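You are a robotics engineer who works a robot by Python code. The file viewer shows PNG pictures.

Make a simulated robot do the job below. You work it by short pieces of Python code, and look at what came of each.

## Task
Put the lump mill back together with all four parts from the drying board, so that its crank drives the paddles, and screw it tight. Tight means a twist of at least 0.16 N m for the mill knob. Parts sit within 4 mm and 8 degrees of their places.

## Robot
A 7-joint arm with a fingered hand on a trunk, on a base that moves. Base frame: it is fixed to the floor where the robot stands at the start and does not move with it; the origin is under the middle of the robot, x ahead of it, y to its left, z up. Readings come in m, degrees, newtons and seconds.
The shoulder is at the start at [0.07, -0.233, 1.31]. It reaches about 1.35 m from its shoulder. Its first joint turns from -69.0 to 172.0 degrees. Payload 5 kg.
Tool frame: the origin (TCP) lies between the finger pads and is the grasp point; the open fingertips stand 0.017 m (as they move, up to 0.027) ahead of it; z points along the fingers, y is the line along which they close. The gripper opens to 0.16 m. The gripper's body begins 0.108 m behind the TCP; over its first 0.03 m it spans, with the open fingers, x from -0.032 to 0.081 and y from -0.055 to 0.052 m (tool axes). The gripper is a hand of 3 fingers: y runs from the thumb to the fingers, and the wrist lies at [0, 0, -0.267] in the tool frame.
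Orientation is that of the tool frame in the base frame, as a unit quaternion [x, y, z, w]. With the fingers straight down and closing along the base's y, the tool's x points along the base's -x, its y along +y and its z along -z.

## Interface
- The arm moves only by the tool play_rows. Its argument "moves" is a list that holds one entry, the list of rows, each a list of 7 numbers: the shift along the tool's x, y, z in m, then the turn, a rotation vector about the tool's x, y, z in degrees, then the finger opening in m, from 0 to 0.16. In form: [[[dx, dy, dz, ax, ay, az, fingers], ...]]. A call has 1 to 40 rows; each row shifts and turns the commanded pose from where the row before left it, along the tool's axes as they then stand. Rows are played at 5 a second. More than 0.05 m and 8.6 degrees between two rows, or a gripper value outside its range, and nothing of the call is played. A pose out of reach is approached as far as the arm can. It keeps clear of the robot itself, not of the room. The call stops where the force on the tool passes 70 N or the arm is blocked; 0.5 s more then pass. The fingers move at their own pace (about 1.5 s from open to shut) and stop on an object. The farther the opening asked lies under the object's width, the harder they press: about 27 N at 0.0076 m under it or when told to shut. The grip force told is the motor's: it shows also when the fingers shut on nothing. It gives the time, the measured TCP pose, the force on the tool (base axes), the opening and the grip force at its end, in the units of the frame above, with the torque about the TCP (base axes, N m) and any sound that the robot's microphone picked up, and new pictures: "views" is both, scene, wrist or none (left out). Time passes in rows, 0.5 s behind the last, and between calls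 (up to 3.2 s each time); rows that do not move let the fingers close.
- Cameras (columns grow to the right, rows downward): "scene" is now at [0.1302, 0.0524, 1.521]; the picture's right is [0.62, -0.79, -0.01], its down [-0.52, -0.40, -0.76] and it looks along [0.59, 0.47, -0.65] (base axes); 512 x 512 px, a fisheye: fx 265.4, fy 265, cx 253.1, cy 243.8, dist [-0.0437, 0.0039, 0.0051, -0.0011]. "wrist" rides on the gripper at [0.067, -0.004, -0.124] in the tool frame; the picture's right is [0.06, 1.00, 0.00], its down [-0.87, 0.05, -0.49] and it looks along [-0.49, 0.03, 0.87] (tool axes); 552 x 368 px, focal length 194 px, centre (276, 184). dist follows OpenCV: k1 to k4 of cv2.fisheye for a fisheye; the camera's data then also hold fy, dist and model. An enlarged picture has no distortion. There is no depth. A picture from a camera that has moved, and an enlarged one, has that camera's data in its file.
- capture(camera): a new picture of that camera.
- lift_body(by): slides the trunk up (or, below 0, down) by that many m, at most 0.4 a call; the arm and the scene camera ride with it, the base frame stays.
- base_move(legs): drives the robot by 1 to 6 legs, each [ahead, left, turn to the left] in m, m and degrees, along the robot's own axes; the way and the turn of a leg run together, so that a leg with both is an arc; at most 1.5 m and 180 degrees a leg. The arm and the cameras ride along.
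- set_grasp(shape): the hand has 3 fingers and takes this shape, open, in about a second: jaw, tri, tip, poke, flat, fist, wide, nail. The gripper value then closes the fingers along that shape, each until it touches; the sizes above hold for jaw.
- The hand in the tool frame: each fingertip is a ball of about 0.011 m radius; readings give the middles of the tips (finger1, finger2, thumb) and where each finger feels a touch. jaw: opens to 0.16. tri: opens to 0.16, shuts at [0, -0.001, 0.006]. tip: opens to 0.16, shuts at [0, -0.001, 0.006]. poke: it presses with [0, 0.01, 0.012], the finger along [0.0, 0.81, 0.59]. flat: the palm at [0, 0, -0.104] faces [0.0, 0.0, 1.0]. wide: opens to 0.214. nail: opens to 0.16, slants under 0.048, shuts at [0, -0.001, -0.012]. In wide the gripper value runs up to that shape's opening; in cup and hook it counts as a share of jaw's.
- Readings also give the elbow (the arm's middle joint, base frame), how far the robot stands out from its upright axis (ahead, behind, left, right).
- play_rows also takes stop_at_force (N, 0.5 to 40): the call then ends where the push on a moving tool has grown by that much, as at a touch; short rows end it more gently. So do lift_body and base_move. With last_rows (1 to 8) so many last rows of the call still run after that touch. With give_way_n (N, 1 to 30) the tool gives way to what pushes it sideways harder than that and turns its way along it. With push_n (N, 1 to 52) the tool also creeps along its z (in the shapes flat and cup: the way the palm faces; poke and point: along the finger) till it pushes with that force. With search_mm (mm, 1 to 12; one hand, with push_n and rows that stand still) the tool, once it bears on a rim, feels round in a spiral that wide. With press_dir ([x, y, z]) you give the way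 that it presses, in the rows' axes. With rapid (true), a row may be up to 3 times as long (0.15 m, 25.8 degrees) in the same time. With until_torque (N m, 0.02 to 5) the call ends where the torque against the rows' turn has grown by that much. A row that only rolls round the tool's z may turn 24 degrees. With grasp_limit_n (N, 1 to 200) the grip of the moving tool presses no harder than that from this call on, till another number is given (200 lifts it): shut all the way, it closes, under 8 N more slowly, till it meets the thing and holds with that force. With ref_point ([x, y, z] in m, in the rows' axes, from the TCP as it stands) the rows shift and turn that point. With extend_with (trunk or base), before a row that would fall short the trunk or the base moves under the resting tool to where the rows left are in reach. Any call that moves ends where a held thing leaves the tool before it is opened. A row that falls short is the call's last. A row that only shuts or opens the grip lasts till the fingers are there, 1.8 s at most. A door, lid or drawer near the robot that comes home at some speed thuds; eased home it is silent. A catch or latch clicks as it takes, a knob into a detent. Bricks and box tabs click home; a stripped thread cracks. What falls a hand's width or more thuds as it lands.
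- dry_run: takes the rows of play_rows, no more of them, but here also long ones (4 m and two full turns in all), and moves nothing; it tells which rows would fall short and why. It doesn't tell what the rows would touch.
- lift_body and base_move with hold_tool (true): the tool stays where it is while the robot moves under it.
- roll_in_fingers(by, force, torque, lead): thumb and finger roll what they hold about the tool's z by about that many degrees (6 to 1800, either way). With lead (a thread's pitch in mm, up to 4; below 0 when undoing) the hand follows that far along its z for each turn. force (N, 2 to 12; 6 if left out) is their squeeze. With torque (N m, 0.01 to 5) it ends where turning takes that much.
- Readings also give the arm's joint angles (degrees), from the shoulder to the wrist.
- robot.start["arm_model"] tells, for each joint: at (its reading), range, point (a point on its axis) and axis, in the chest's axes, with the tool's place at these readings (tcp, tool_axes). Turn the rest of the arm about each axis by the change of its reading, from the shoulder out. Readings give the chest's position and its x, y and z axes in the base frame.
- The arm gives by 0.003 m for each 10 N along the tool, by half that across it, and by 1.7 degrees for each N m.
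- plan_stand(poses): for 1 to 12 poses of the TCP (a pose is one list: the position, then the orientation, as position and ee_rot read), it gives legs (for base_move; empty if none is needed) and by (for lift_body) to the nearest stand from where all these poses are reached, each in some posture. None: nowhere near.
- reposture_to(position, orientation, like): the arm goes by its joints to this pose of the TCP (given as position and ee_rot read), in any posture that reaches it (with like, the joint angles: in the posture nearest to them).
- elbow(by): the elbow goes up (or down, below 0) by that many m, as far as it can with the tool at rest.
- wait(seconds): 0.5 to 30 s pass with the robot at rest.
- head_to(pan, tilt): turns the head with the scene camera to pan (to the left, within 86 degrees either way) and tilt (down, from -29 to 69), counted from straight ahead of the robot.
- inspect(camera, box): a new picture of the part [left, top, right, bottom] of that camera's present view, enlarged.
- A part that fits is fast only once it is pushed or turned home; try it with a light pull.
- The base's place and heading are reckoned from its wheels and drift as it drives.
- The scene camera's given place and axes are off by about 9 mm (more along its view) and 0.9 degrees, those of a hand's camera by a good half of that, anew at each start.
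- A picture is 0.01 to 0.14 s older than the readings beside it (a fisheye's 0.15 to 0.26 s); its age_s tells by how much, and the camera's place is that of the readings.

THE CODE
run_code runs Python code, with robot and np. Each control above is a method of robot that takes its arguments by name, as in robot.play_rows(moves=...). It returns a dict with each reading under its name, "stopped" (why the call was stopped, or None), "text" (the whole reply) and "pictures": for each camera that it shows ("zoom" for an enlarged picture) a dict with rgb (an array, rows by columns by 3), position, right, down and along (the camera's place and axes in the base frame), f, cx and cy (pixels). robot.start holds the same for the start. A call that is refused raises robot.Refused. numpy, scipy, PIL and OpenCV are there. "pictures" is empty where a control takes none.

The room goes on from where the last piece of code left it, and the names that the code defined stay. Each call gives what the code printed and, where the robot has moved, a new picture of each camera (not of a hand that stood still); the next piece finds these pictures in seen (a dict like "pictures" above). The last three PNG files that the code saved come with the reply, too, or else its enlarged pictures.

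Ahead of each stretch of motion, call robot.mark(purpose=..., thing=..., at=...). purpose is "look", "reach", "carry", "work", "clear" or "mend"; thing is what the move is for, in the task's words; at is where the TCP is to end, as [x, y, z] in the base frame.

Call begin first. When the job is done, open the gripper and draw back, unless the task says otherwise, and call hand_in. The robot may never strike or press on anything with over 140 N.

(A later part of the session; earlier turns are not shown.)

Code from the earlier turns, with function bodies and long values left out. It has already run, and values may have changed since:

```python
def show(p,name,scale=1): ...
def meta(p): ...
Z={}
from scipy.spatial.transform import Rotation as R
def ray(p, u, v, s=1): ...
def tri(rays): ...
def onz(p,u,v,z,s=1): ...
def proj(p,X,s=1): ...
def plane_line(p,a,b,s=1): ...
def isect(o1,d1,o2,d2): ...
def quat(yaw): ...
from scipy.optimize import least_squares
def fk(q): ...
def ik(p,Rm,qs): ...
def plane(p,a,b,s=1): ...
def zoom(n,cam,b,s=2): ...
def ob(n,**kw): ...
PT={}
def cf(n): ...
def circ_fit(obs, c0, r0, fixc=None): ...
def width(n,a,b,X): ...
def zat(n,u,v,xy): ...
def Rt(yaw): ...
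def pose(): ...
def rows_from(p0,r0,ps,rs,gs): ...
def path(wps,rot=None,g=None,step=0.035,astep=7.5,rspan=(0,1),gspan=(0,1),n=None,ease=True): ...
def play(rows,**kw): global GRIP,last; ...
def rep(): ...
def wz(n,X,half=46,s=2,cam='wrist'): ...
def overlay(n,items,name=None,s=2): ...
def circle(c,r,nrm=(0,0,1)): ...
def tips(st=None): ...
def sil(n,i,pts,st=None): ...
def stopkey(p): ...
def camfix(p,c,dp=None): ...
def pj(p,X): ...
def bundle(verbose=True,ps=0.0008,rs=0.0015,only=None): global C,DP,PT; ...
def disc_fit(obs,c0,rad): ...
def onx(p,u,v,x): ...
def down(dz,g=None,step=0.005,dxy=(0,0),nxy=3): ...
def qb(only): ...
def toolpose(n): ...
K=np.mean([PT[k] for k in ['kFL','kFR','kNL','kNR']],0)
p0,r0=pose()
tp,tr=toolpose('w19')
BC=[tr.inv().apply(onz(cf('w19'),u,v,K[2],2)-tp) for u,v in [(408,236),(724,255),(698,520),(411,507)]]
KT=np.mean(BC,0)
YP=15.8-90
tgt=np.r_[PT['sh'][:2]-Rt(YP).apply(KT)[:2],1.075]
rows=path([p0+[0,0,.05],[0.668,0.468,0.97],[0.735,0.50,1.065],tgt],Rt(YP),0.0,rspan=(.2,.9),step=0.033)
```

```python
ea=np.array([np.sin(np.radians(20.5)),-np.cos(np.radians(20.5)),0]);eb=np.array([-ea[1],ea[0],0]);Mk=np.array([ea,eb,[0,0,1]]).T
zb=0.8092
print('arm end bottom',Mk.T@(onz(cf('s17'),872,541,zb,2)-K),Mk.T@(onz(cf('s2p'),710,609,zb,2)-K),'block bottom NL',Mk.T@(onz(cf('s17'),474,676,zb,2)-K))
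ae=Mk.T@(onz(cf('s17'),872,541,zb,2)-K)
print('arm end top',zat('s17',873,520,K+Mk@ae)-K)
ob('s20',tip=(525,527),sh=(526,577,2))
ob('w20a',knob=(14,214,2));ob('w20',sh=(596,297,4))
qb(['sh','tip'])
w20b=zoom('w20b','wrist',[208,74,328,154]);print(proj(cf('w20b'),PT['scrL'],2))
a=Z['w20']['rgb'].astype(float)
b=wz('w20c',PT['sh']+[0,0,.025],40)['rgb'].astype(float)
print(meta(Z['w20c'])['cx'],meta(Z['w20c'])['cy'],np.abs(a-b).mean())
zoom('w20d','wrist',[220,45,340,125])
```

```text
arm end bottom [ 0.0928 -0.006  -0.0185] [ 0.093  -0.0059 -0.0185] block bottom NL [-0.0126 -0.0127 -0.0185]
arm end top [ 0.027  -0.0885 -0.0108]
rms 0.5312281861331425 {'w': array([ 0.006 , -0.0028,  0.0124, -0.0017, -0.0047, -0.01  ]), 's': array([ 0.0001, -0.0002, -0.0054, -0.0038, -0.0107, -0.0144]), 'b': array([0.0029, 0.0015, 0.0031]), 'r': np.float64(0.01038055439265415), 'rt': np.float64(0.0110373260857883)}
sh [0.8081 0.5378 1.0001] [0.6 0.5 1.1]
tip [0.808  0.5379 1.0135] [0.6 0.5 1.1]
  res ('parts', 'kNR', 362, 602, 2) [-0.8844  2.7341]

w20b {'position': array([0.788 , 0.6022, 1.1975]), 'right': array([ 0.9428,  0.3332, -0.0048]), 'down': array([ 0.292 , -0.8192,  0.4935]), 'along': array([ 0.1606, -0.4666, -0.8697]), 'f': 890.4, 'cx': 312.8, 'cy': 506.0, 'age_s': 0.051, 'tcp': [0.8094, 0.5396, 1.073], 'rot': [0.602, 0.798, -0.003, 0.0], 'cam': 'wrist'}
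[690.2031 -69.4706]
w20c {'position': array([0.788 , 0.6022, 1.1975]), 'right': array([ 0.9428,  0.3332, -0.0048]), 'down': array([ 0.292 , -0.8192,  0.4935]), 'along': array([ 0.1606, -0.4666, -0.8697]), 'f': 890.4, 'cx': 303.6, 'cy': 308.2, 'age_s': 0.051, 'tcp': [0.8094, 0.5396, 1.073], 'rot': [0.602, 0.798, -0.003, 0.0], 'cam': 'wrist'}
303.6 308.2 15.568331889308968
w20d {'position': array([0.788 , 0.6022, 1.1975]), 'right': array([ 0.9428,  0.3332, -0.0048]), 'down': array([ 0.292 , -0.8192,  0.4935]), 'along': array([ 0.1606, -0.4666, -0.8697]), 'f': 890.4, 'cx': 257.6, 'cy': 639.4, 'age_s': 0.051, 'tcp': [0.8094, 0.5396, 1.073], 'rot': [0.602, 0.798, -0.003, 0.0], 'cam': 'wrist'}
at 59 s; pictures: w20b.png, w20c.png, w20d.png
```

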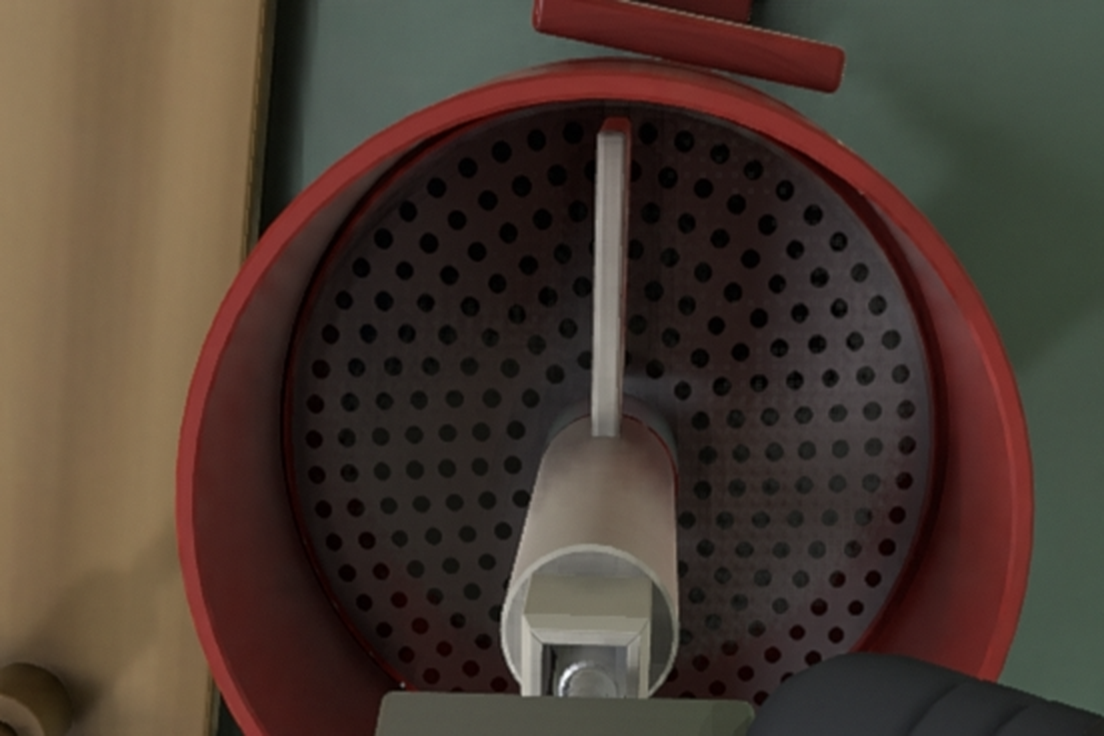

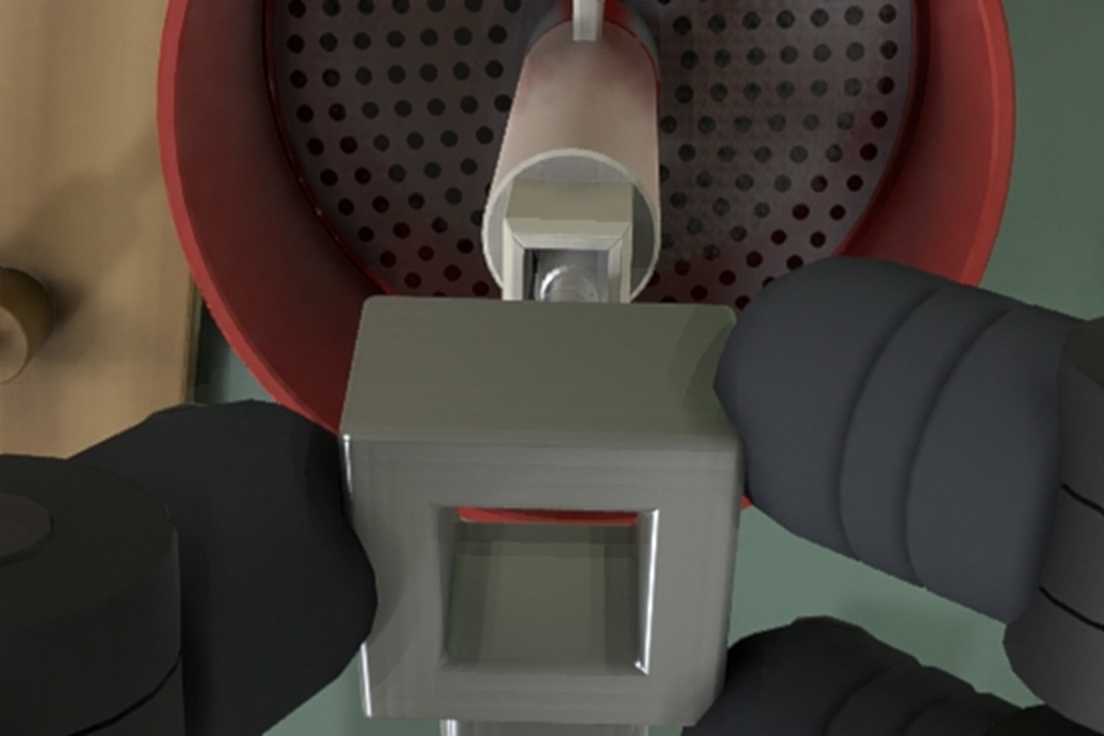

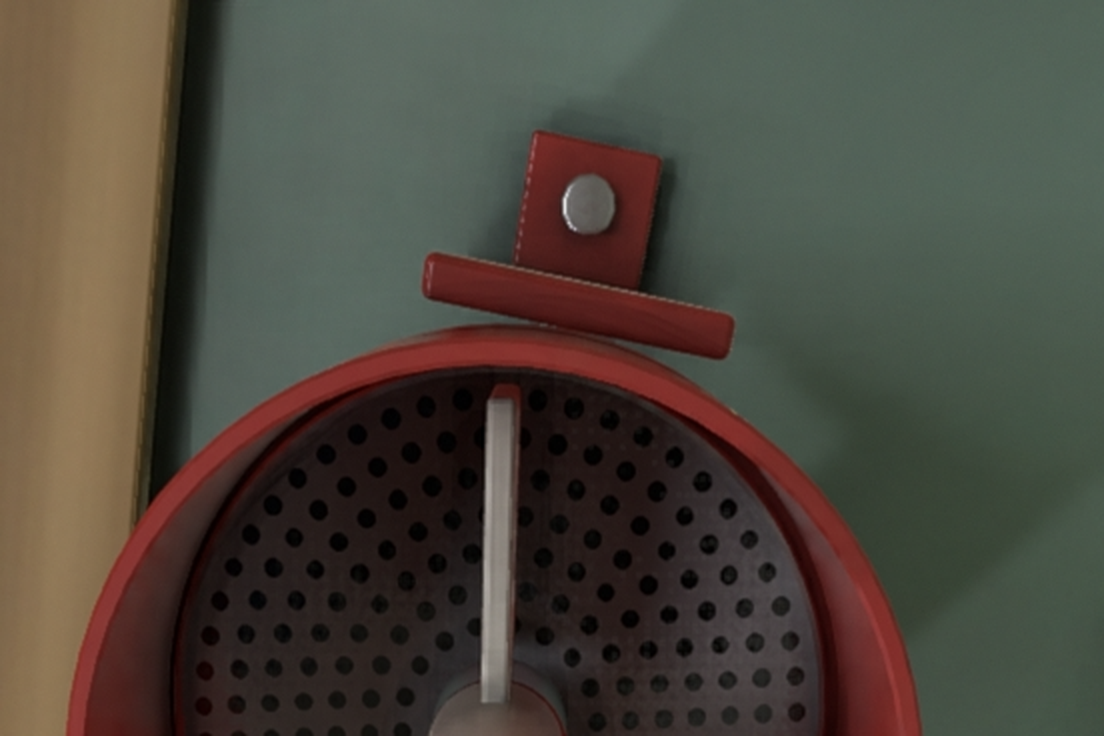

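```python
ob('w20d',scrL=(589,204,2))
qb(['sh','tip'])
h=0.0137;H=0.0185
# crank frame: a along the arm, b = far side (+x-ish), c up ; origin top centre of block
CM={'tNL':[-h,-h,0],'tFL':[-h,h,0],'tNR':[h,-h,0],'tFR':[h,h,0],'bNL':[-h,-h,-H],'bFL':[-h,h,-H],'eb':[.093,-.0068,-H],'et':[.093,-.0068,-.0108]}
def fit_crank(obs,x0):
    def f(x):
        Rm=R.from_rotvec(x[3:]);return np.concatenate([(pj(cf(n),x[:3]+Rm.apply(CM[k]))-[u,v])/s for n,k,u,v,s in obs])
    s=least_squares(f,x0,x_scale=.001);return s.x[:3],R.from_rotvec(s.x[3:]),np.round(s.fun.reshape(-1,2),1)
x0=np.r_[PT['sh'][:2],1.07,0,0,np.radians(15.8-90)]
cp,cr,res=fit_crank([('w20c','tNL',339,433,3),('w20c','tFL',744,450,3),('w20c','bNL',366,295,3),('w20c','bFL',735,306,3),('w20c','tNR',363,719,3),('w20a','tFR',652,498,4),
  ('s20','tNL',467,335,2),('s20','bNL',454,406,2),('s20','tFL',442,274,2),('s20','bFL',421,340,3),('s20','et',894,374,2),('s20','eb',887,407,2)],x0)
print(cp,cr.as_euler('ZYX',degrees=True),res.T)
p=cf('w20b');zp=0.9052+0.016
a=onz(p,610,135,zp,2);b=onz(p,604,434,zp,2);print('paddle',a,b,np.degrees(np.arctan2(-(a-b)[0],(a-b)[1])),np.degrees(np.arctan2(-(a-PT['sh'])[0],(a-PT['sh'])[1])))
sq=[onz(p,u,v,0.996,2) for u,v in [(523,614),(650,618)]];print('square edge',sq,np.linalg.norm(sq[1]-sq[0]),np.degrees(np.arctan2(*(sq[1]-sq[0])[1::-1])))
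print('shoulder ring',circ_fit([('w20b',500,632),('w20b',680,632),('w20b',592,545),('w20b',530,567),('w20b',652,567),('s20',483,646),('s20',573,642),('s20',528,669)],np.r_[PT['sh'][:2],.98],.0105))
box=lambda cp,cr:[cp+cr.apply([CM[k] for k in ['tNL','tFL','tFR','tNR','tNL','bNL','bFL','tFL']]),cp+cr.apply([CM['et'],CM['eb']])]
for n in ['w20c','s20']: overlay(n,box(cp,cr)+[PT['sh'],PT['tip']])
```

```text
rms 0.5218956248145319 {'w': array([ 0.0059, -0.0025,  0.0128, -0.0005, -0.0056, -0.0097]), 's': array([-0.0005, -0.0009, -0.0056, -0.005 , -0.0097, -0.0137]), 'b': array([0.0024, 0.0017, 0.0026]), 'r': np.float64(0.010557764994615058), 'rt': np.float64(0.011007887110116736)}
sh [0.8083 0.5374 0.9994] [0.6 0.5 1.1]
tip [0.8084 0.5375 1.0129] [0.6 0.5 1.1]
  res ('parts', 'kNR', 362, 602, 2) [-0.8226  2.707 ]

[0.8081 0.5395 1.072 ] [-71.9388  12.5218  -0.1136] [[-0.6 -0.3  1.3 -0.3  0.3  0.2  1.7  0.2 -2.4  0.3  1.7  0.8]
 [ 1.  -0.1 -1.7 -1.3  0.8  0.5 -0.4  1.5 -2.6  1.   1.2 -0.6]]
paddle [0.7925 0.584  0.9212] [0.8046 0.5472 0.9212] 18.265100551848683 18.834059245349422
square edge [array([0.7994, 0.5414, 0.996 ]), array([0.8125, 0.5457, 0.996 ])] 0.013786142145381083 18.23956479645221
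shoulder ring (array([0.8082, 0.5372, 0.9808, 0.0106]), np.float64(0.12245716383233081))
at 59 s; pictures: w20c_o.png, s20_o.png
```

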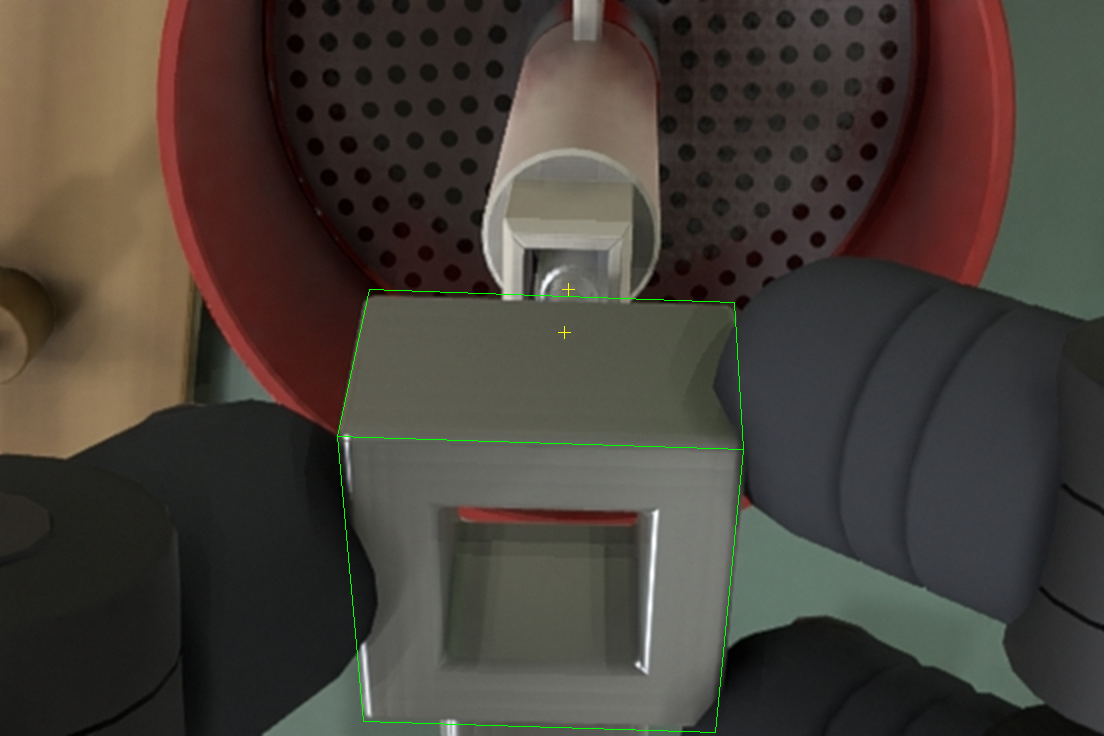

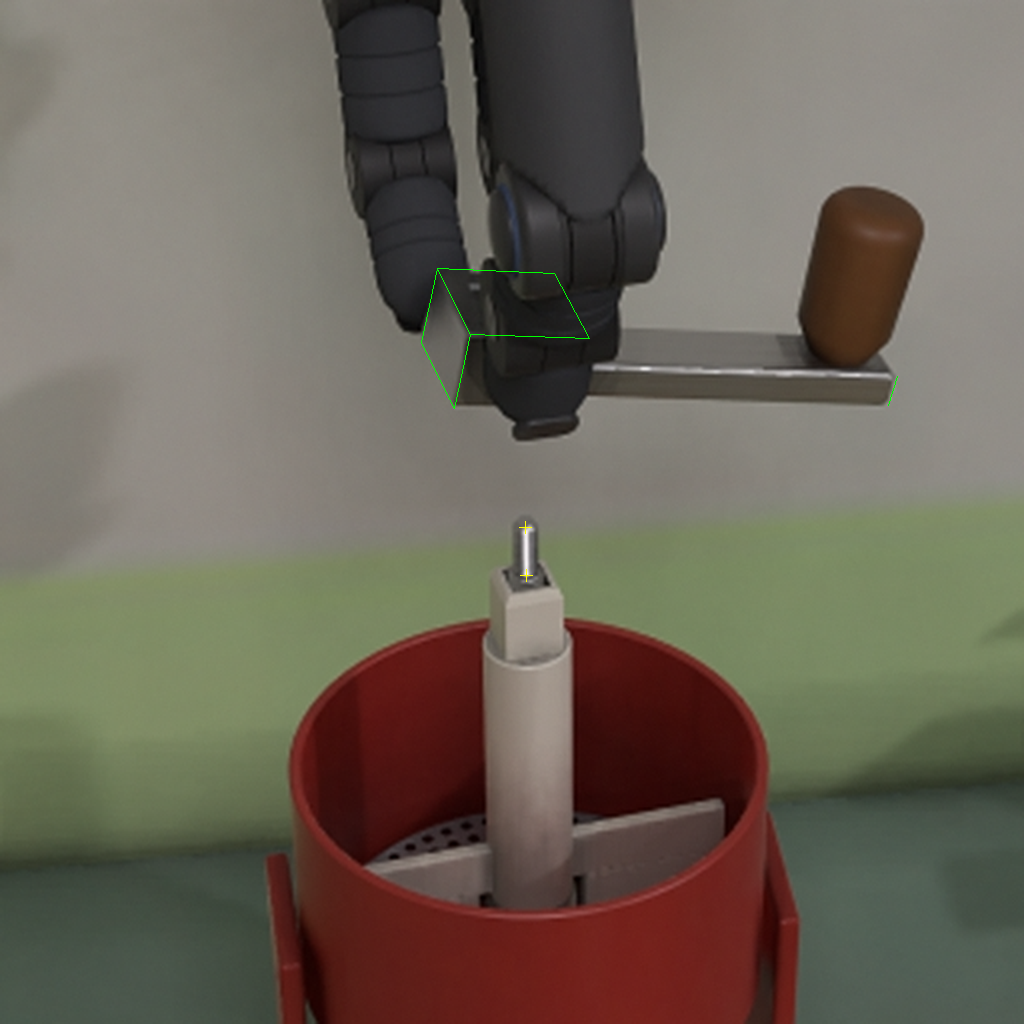

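```python
SQ=np.array([0.8082,0.5372]);YS=18.3
def move_obj(cp,cr,tp_,tr_,**kw):
    p0,r0=pose();dR=tr_*cr.inv()
    return tp_+dR.apply(p0-cp),dR*r0
crT=R.from_euler('z',YS-90,degrees=True)
p1,r1=move_obj(cp,cr,np.r_[SQ,1.028],crT)
p0,r0=pose();print(p0,p1,r1.as_quat())
rows=path([p1+[0,0,.018],p1],r1,0.0,rspan=(0,.6),n=8)
print(robot.dry_run(moves=[rows])['text'])
play(rows)
wz('w21',PT['sh']+[0,0,.012],40)
wz('s21',PT['sh']+[0,-.02,.01],30,cam='scene')
```

```text
[0.8094 0.5396 1.073 ] [0.8094 0.5375 1.0291] [ 0.5972  0.7944 -0.0644  0.0901]
every row is in reach
fingertips at the last pose, as now bent (base frame): [[0.825, 0.557, 1.022], [0.833, 0.528, 1.026], [0.786, 0.53, 1.025]]
clock: 61.0
position: [0.8086, 0.5376, 1.0309]
ee_rot: [0.597, 0.795, -0.065, 0.088]
force: [-0.4, 0.2, -2.4]
wrist_torque: [0.05, 0.02, 0.04]
grip_width: 0.0245
grip_force: 14.1
fingertips: [[0.0148, 0.0209, 0.005], [-0.0151, 0.0222, 0.0067], [-0.0004, -0.0237, 0.0037]]
touch: [[0.0157, 0.0126, 0.0055], [-0.0129, 0.0142, 0.0052], [0.0001, -0.0149, 0.0053]]
joint angles: [113.7, 2.6, -122.5, 78.1, -75.5, 22.1, 144.7]
joints allow a turn about the tool's z of: [30.0, -330.0]
chest position: [-0.0544, 0.5057, 1.3128]
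w21 {'position': array([0.7781, 0.6238, 1.1374]), 'right': array([ 0.9413,  0.3373, -0.0117]), 'down': array([ 0.258 , -0.6964,  0.6697]), 'along': array([ 0.2178, -0.6334, -0.7425]), 'f': 890.4, 'cx': 303.6, 'cy': 276.0, 'age_s': 0.046, 'tcp': [0.8086, 0.5376, 1.0309], 'rot': [0.597, 0.795, -0.065, 0.088], 'cam': 'wrist'}
s21 {'position': array([0.0871, 0.5067, 1.5185]), 'right': array([ 0.0075, -1.    , -0.0015]), 'down': array([-0.6986, -0.0042, -0.7155]), 'along': array([ 0.7155,  0.0064, -0.6986]), 'f': 1910.0, 'cx': 241.8, 'cy': 581.4, 'age_s': 0.225, 'tcp': [0.8086, 0.5376, 1.0309], 'rot': [0.597, 0.795, -0.065, 0.088], 'cam': 'scene'}
at 61 s; pictures: scene, wrist, w21.png, s21.png
```

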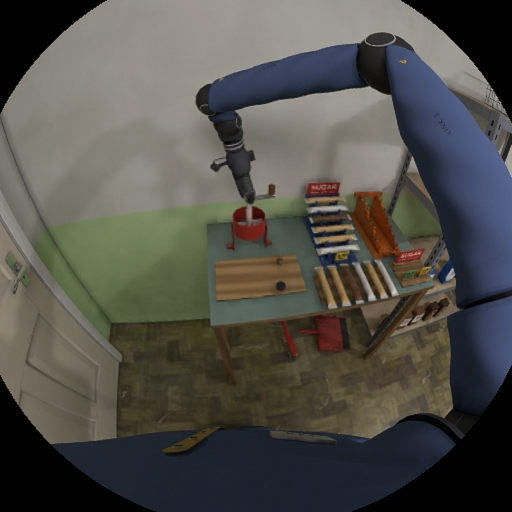

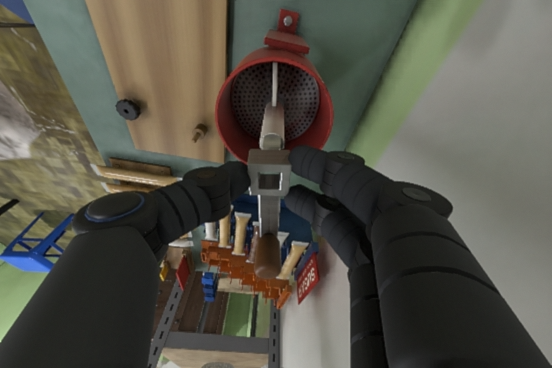

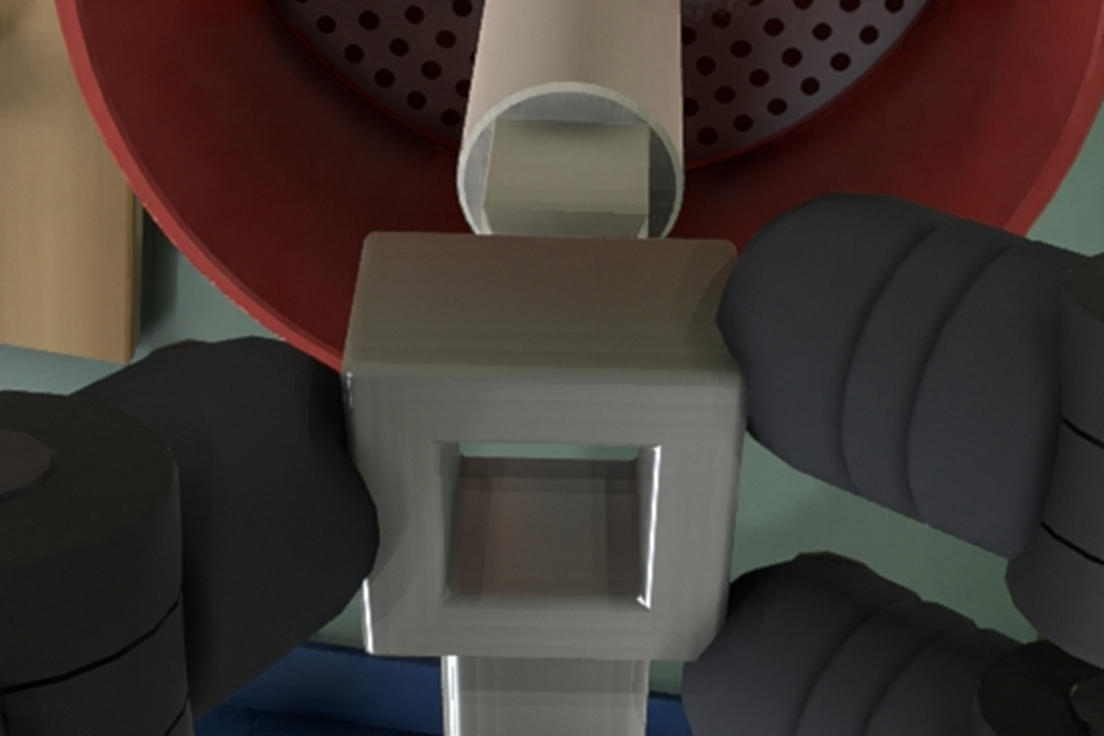

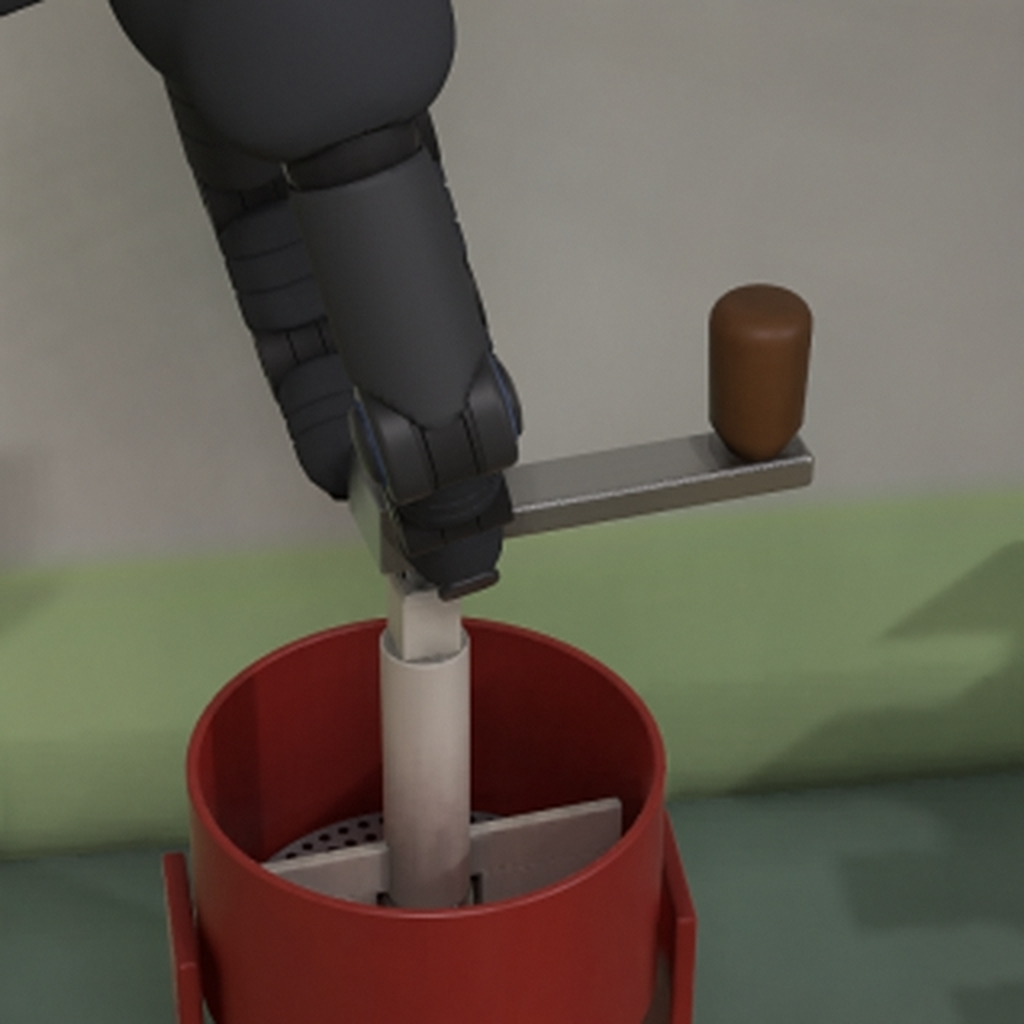

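```python
cp,cr,res=fit_crank([('w21','tNL',341,369,3),('w21','tFL',746,386,3),('w21','bNL',368,231,3),('w21','bFL',736,241,3),('w21','tNR',364,655,3),('w21','tFR',722,663,5),
  ('s21','bNL',383,573,2),('s21','bFL',349,506,3),('s21','et',813,456,2),('s21','eb',812,486,2)],np.r_[SQ,1.028,0,0,np.radians(YS-90)])
print(cp,cr.as_euler('ZYX',degrees=True),res.T)
ring,e=circ_fit([('w21',457,182),('w21',686,182),('w21',573,82),('w21',490,110),('w21',655,110),('w21',474,231),('w21',667,235),('s21',380,644),('s21',471,640),('s21',426,668)],np.r_[PT['sh'][:2],.98],.0105)
print(ring,e,'offset',cp+cr.apply([0,0,-H])-ring[:3])
p=cf('w21');sq=[onz(p,u,v,ring[2],2) for u,v in [(495,120),(648,124)]];print('square edge',np.mean(sq,0),np.linalg.norm(sq[1]-sq[0]),np.degrees(np.arctan2(*(sq[1]-sq[0])[1::-1])))
pr=cp.copy();pr[2]=ring[2]+H
for n in ['w21','s21']: overlay(n,box(cp,cr)+[circle(ring[:3],ring[3]),cp+cr.apply([[-.007,-.007,0],[-.007,.007,0],[.007,.007,0],[.007,-.007,0],[-.007,-.007,0]]),pr+cr.apply([[-.007,-.007,-H],[-.007,.007,-H],[.007,.007,-H],[.007,-.007,-H],[-.007,-.007,-H]])])
```

```text
[0.8082 0.5374 1.0301] [-71.3733   0.9741  -0.0831] [[-1.4  0.4  0.6  0.8  0.6 -0.3 -0.1  0.2  1.7  0.9]
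 [ 1.9  0.4 -2.7 -2.3  1.   1.2  0.8  0.5  0.3 -0.8]]
[0.8085 0.5371 0.9806 0.0106] 0.5691852537141051 offset [-0.0004  0.0005  0.0311]
square edge [0.8065 0.5429 0.9806] 0.01384592446799181 18.95299008000115
at 61 s; pictures: w21_o.png, s21_o.png
```

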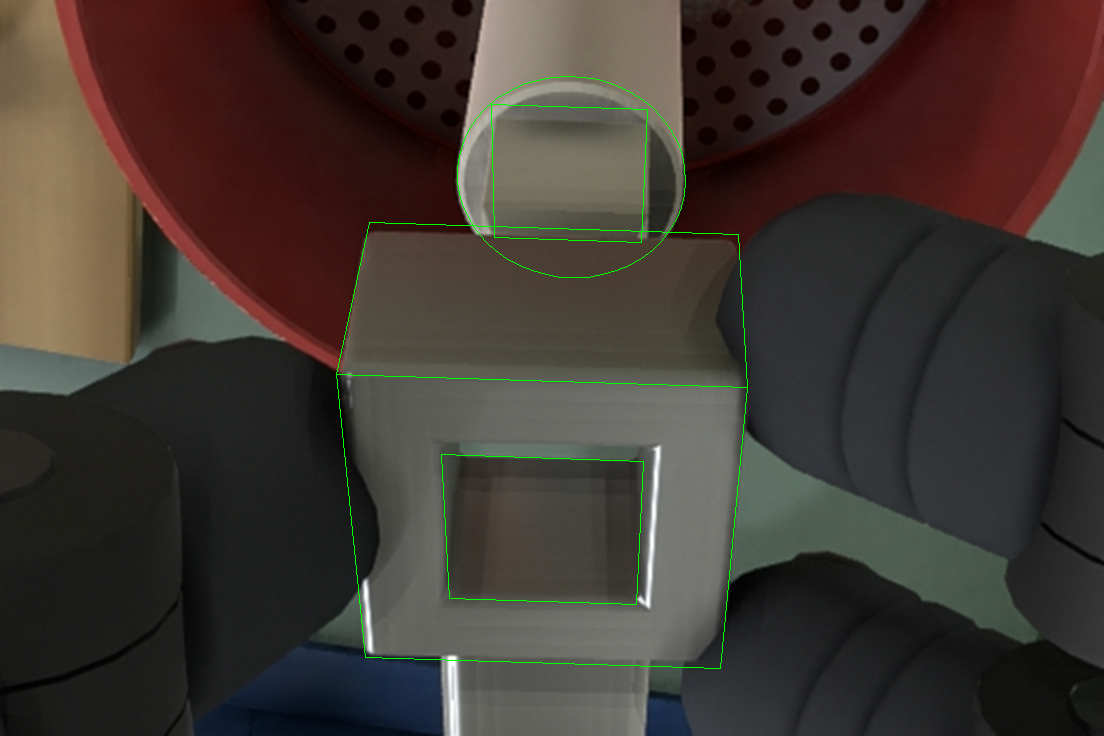

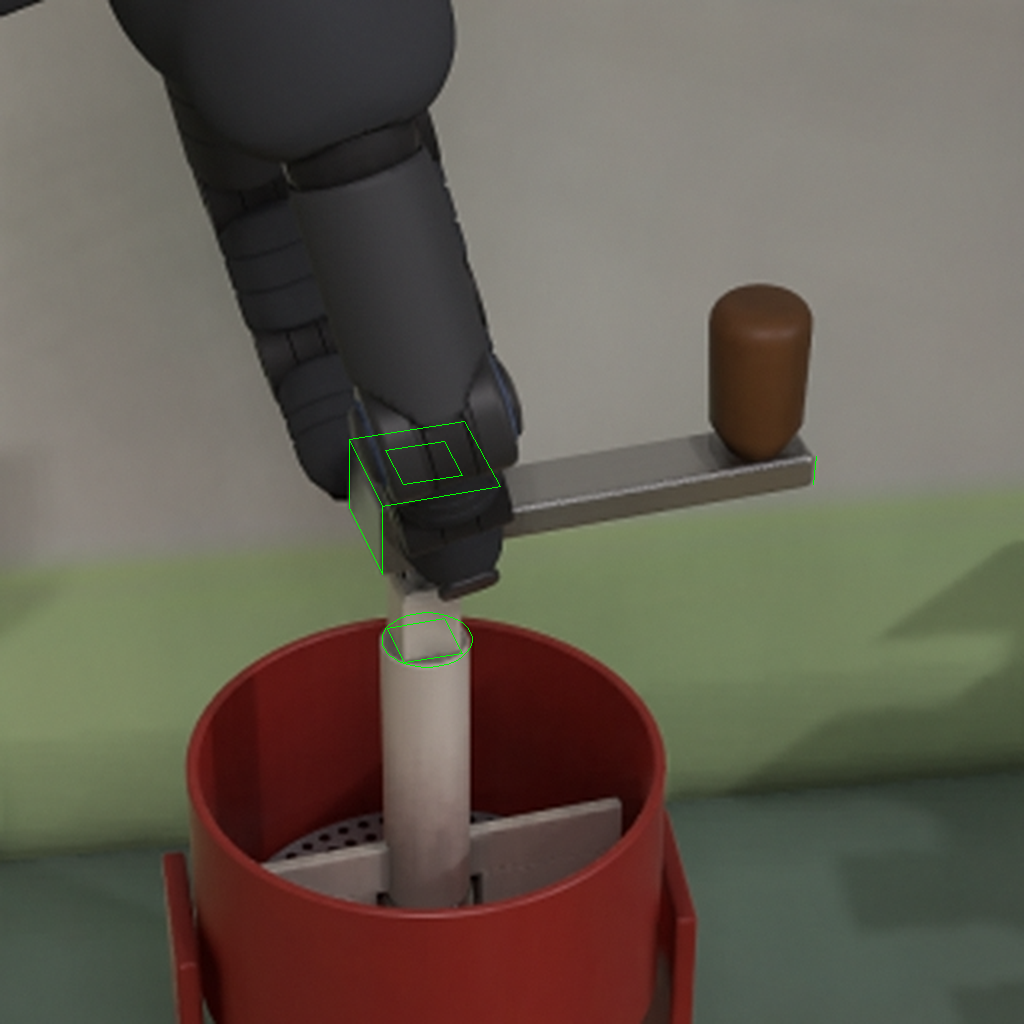

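```python
p0,r0=pose()
cb=cp+cr.apply([0,0,-H]);dR=R.from_euler('z',18.6-90,degrees=True)*cr.inv()
ps=[];rs=[];n=10
for i in range(n):
    f=min(1,(i+1)/2);Ri=R.from_rotvec(dR.as_rotvec()*f)
    ps.append(cb+np.array([0.0003,-0.0003,0])*f-[0,0,.0037*(i+1)]+Ri.apply(p0-cb));rs.append(Ri*r0)
play(rows_from(p0,r0,ps,rs,[0]*n),stop_at_force=4)
wz('w22',PT['sh']+[0,0,.0],40)
wz('s22',PT['sh']+[0,-.02,.0],30,cam='scene')
```

```text
clock: 63.5
position: [0.8097, 0.538, 1.0]
ee_rot: [0.597, 0.794, -0.068, 0.096]
force: [1.1, -1.1, -1.1]
wrist_torque: [0.03, 0.03, 0.02]
grip_width: 0.025
grip_force: 14.4
fingertips: [[0.0154, 0.0226, 0.0056], [-0.0156, 0.0225, 0.006], [0.0001, -0.0226, 0.0038]]
touch: [[0.0148, 0.0143, 0.0064], [-0.0127, 0.0146, 0.0055], [0.0, -0.0137, 0.0036]]
joint angles: [111.8, 1.9, -123.5, 78.0, -74.5, 20.1, 145.8]
joints allow a turn about the tool's z of: [30.0, -330.0]
chest position: [-0.0553, 0.5057, 1.312]
stopped in row 10: the force on the tool changed by as much as was asked; the commanded pose now lies on the row's line, as far along as the tool got
w22 {'position': array([0.7774, 0.6253, 1.1059]), 'right': array([ 0.9417,  0.3364, -0.009 ]), 'down': array([ 0.2517, -0.6862,  0.6825]), 'along': array([ 0.2233, -0.645 , -0.7309]), 'f': 890.4, 'cx': 308.2, 'cy': 202.4, 'age_s': 0.034, 'tcp': [0.8097, 0.538, 1.0], 'rot': [0.597, 0.794, -0.068, 0.096], 'cam': 'wrist'}
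s22 {'position': array([0.0871, 0.5066, 1.5192]), 'right': array([ 0.0074, -1.    , -0.0015]), 'down': array([-0.6986, -0.004 , -0.7155]), 'along': array([ 0.7154,  0.0063, -0.6986]), 'f': 1910.0, 'cx': 249.0, 'cy': 558.7, 'age_s': 0.213, 'tcp': [0.8097, 0.538, 1.0], 'rot': [0.597, 0.794, -0.068, 0.096], 'cam': 'scene'}
at 64 s; pictures: scene, wrist, w22.png, s22.png
```

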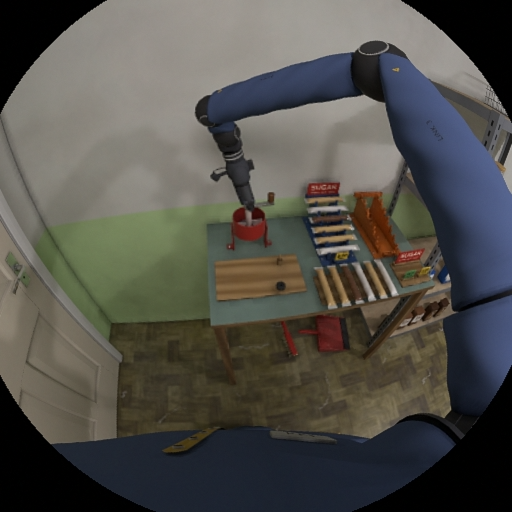

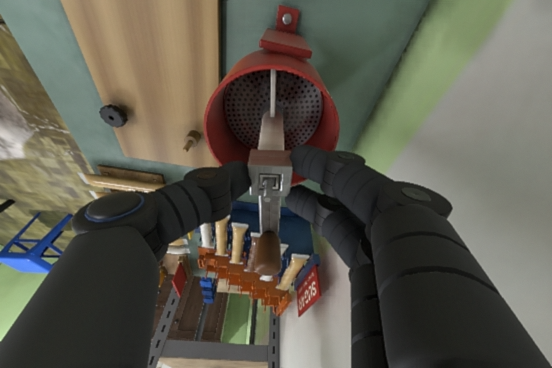

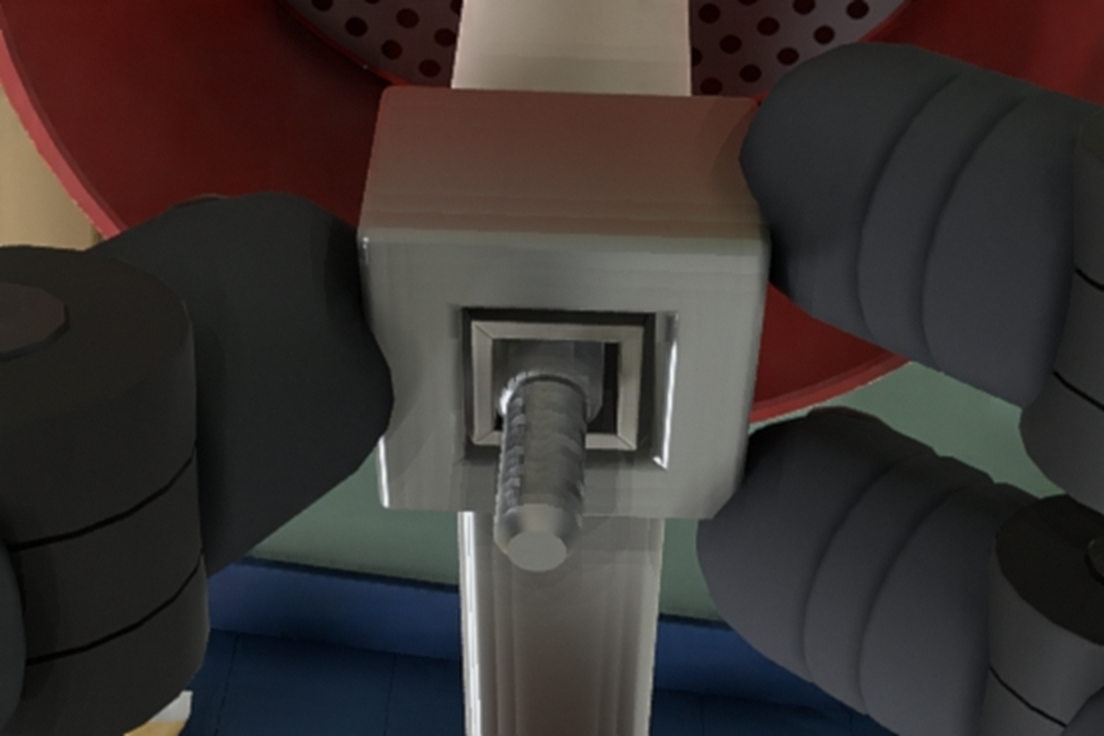

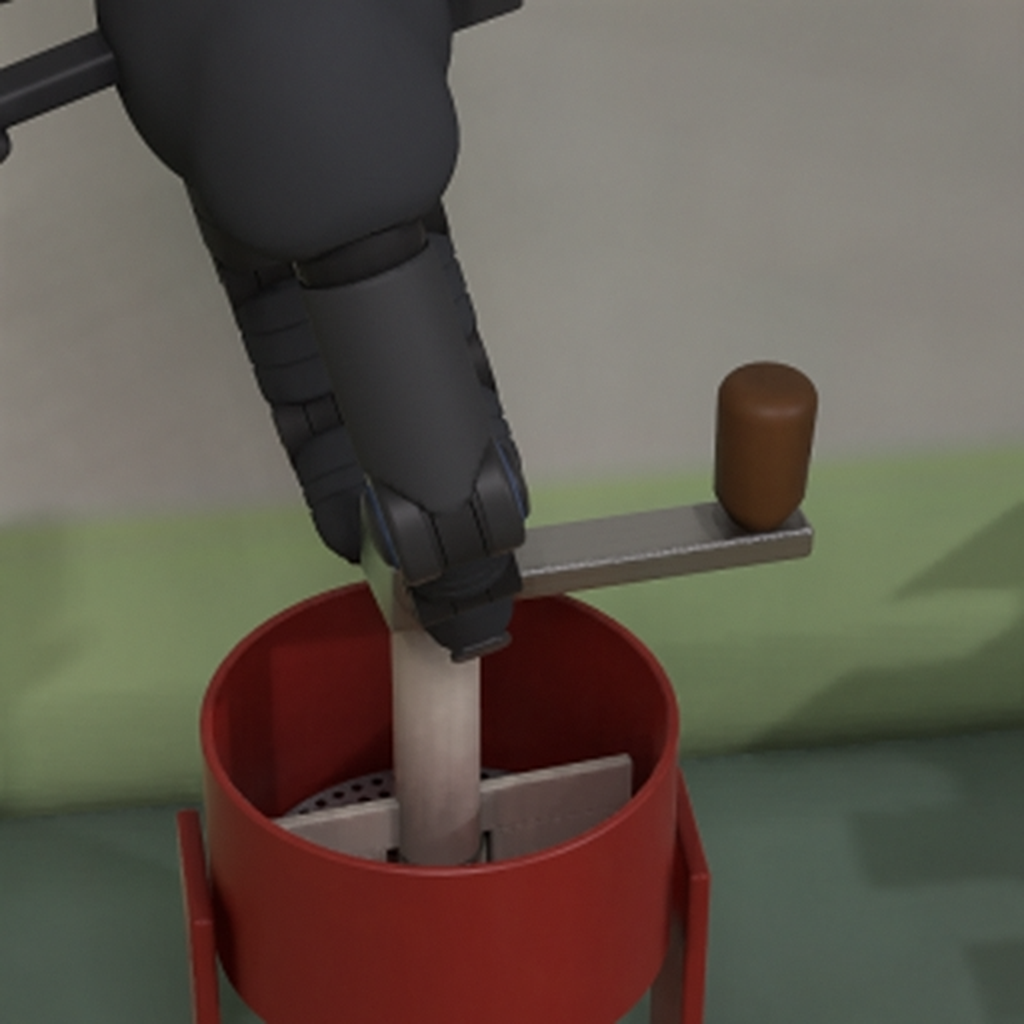

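```python
print('wall',onz(cf('w3m'),1012,409,.80,2),onz(cf('w3m'),300,455,.80,2),onz(cf('w3m'),10,470,.80,2))
p0,r0=pose()
robot.mark(purpose='clear',thing='crank',at=[0.765,0.515,1.075])
play([[0,0,0,0,0,0,0.036],[0,0,0,0,0,0,0.044]])
rows=path([p0+[-.001,.003,.035],[0.795,0.535,1.065],[0.755,0.51,1.075]],Rt(-55),0.08,rspan=(.3,1),gspan=(.2,1),n=8)
play(rows)
robot.mark(purpose='reach',thing='mill knob',at=[0.598,0.427,0.83])
last=robot.set_grasp(shape='tip');GRIP=0.16;rep()
wz('s23',PT['sh']+[0,-.02,.0],30,cam='scene')
```

```text
wall [0.9308 0.7222 0.8   ] [0.9787 0.4444 0.8   ] [0.997  0.3257 0.8   ]
clock: 65.1
position: [0.8097, 0.5383, 1.0001]
ee_rot: [0.596, 0.794, -0.068, 0.097]
force: [0.2, 0.4, -0.3]
mean force: [0.1, -0.2, -0.18]
wrist_torque: [0.01, -0.02, 0.01]
grip_width: 0.0438
grip_force: 0.1
fingertips: [[0.0155, 0.0326, 0.0062], [-0.0151, 0.0319, 0.0058], [-0.0003, -0.0337, 0.0052]]
joint angles: [111.8, 1.8, -123.5, 77.9, -74.5, 20.0, 145.8]
joints allow a turn about the tool's z of: [30.0, -330.0]
chest position: [-0.0555, 0.5058, 1.3121]
clock: 67.2
position: [0.7556, 0.5099, 1.0759]
ee_rot: [0.463, 0.886, 0.0, 0.001]
force: [0.3, 0.9, 0.4]
wrist_torque: [-0.04, 0.0, -0.05]
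grip_width: 0.0792
grip_force: 0.1
fingertips: [[0.0151, 0.0496, 0.0066], [-0.0149, 0.0499, 0.0061], [0.0006, -0.0526, 0.0045]]
joint angles: [118.5, 14.2, -120.0, 91.3, -67.0, 26.6, 130.9]
joints allow a turn about the tool's z of: [40.0, -310.0]
chest position: [-0.0568, 0.5056, 1.314]
clock: 68.1
position: [0.7557, 0.5097, 1.0757]
ee_rot: [0.464, 0.886, 0.0, 0.0]
force: [0.5, 0.0, 0.6]
wrist_torque: [0.01, -0.04, 0.01]
grip_width: 0.1593
grip_force: 0.0
fingertips: [[0.0146, 0.0893, 0.0077], [-0.0151, 0.0894, 0.0071], [-0.0002, -0.0908, 0.0066]]
joint angles: [118.5, 14.2, -120.0, 91.3, -67.0, 26.7, 130.9]
chest position: [-0.0565, 0.5056, 1.314]
s23 {'position': array([0.0865, 0.5055, 1.5193]), 'right': array([ 0.0074, -1.    , -0.0023]), 'down': array([-0.6983, -0.0035, -0.7158]), 'along': array([ 0.7157,  0.0068, -0.6983]), 'f': 1910.0, 'cx': 249.0, 'cy': 558.7, 'age_s': 0.242, 'tcp': [0.7557, 0.5097, 1.0757], 'rot': [0.464, 0.886, 0.0, 0.0], 'cam': 'scene'}
at 68 s; pictures: scene, wrist, s23.png
```

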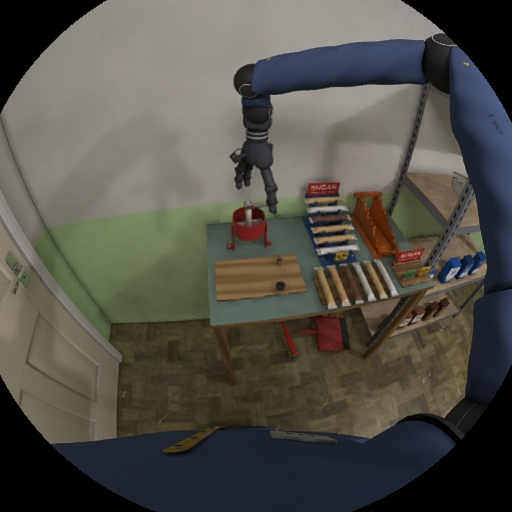

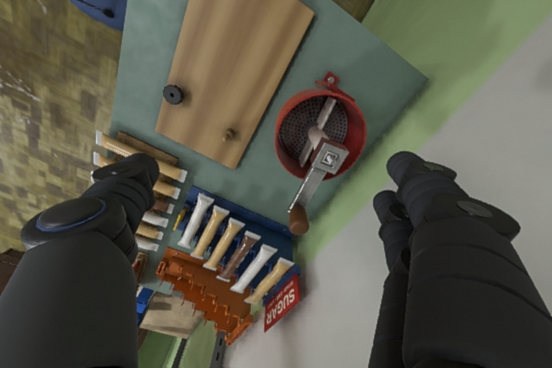

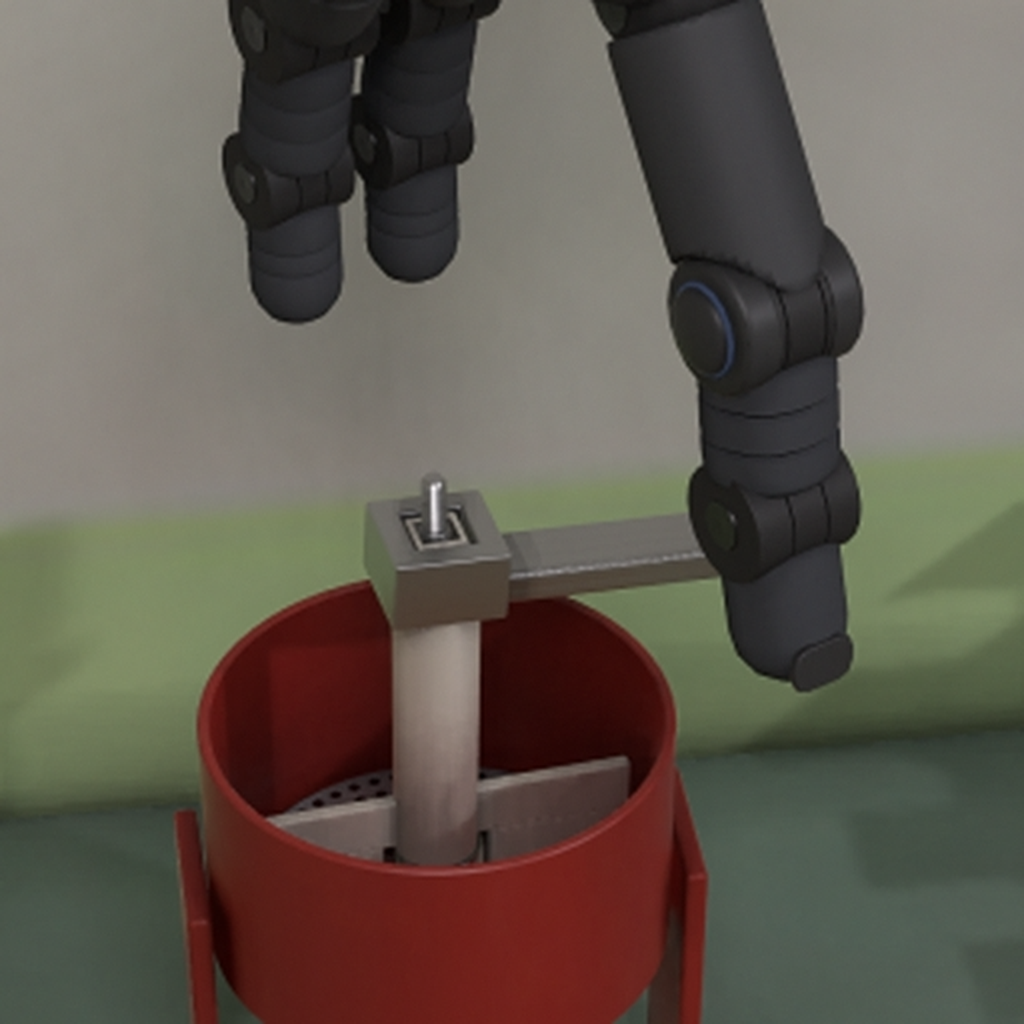

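```python
g=np.r_[PT['knob'][:2]-Rt(60).apply([0,.002,0])[:2],0.872]
rows=path([[0.665,0.465,1.03],[0.608,0.432,0.94],g],Rt(60),0.046,astep=8.4,gspan=(0,.6),n=21)
print(np.abs(np.array(rows)[:,3:6]).max(),robot.dry_run(moves=[rows])['text'])
play(rows)
wz('w24',PT['knob'],55)
wz('s24',PT['knob']+[0,0,.03],30,cam='scene')
```

```text
8.228224829060185 every row is in reach
fingertips at the last pose, as now bent (base frame): [[0.514, 0.457, 0.864], [0.529, 0.483, 0.864], [0.677, 0.381, 0.865]]
clock: 72.7
position: [0.5984, 0.4257, 0.8712]
ee_rot: [-0.5, 0.866, 0.0, 0.0]
force: [1.1, 1.4, -0.3]
wrist_torque: [0.01, -0.01, 0.04]
grip_width: 0.0463
grip_force: 0.1
fingertips: [[0.0146, 0.0339, 0.0056], [-0.0155, 0.0336, 0.006], [-0.0001, -0.0351, 0.0048]]
joint angles: [109.1, 24.0, -127.2, 115.2, -56.8, 3.9, 27.1]
joints allow a turn about the tool's z of: [150.0, -200.0]
chest position: [-0.0566, 0.5042, 1.3131]
w24 {'position': array([0.5701, 0.3652, 0.9951]), 'right': array([-0.8952,  0.4459, -0.0009]), 'down': array([0.388 , 0.7798, 0.4912]), 'along': array([ 0.2198,  0.4394, -0.8711]), 'f': 647.5, 'cx': 287.7, 'cy': 264.3, 'age_s': 0.036, 'tcp': [0.5984, 0.4257, 0.8712], 'rot': [-0.5, 0.866, 0.0, 0.0], 'cam': 'wrist'}
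s24 {'position': array([0.086 , 0.5043, 1.5201]), 'right': array([ 0.0073, -1.    , -0.0031]), 'down': array([-0.6981, -0.0029, -0.716 ]), 'along': array([ 0.716 ,  0.0074, -0.6981]), 'f': 1910.0, 'cx': 46.2, 'cy': -7.9, 'age_s': 0.215, 'tcp': [0.5984, 0.4257, 0.8712], 'rot': [-0.5, 0.866, 0.0, 0.0], 'cam': 'scene'}
at 73 s; pictures: scene, wrist, w24.png, s24.png
```

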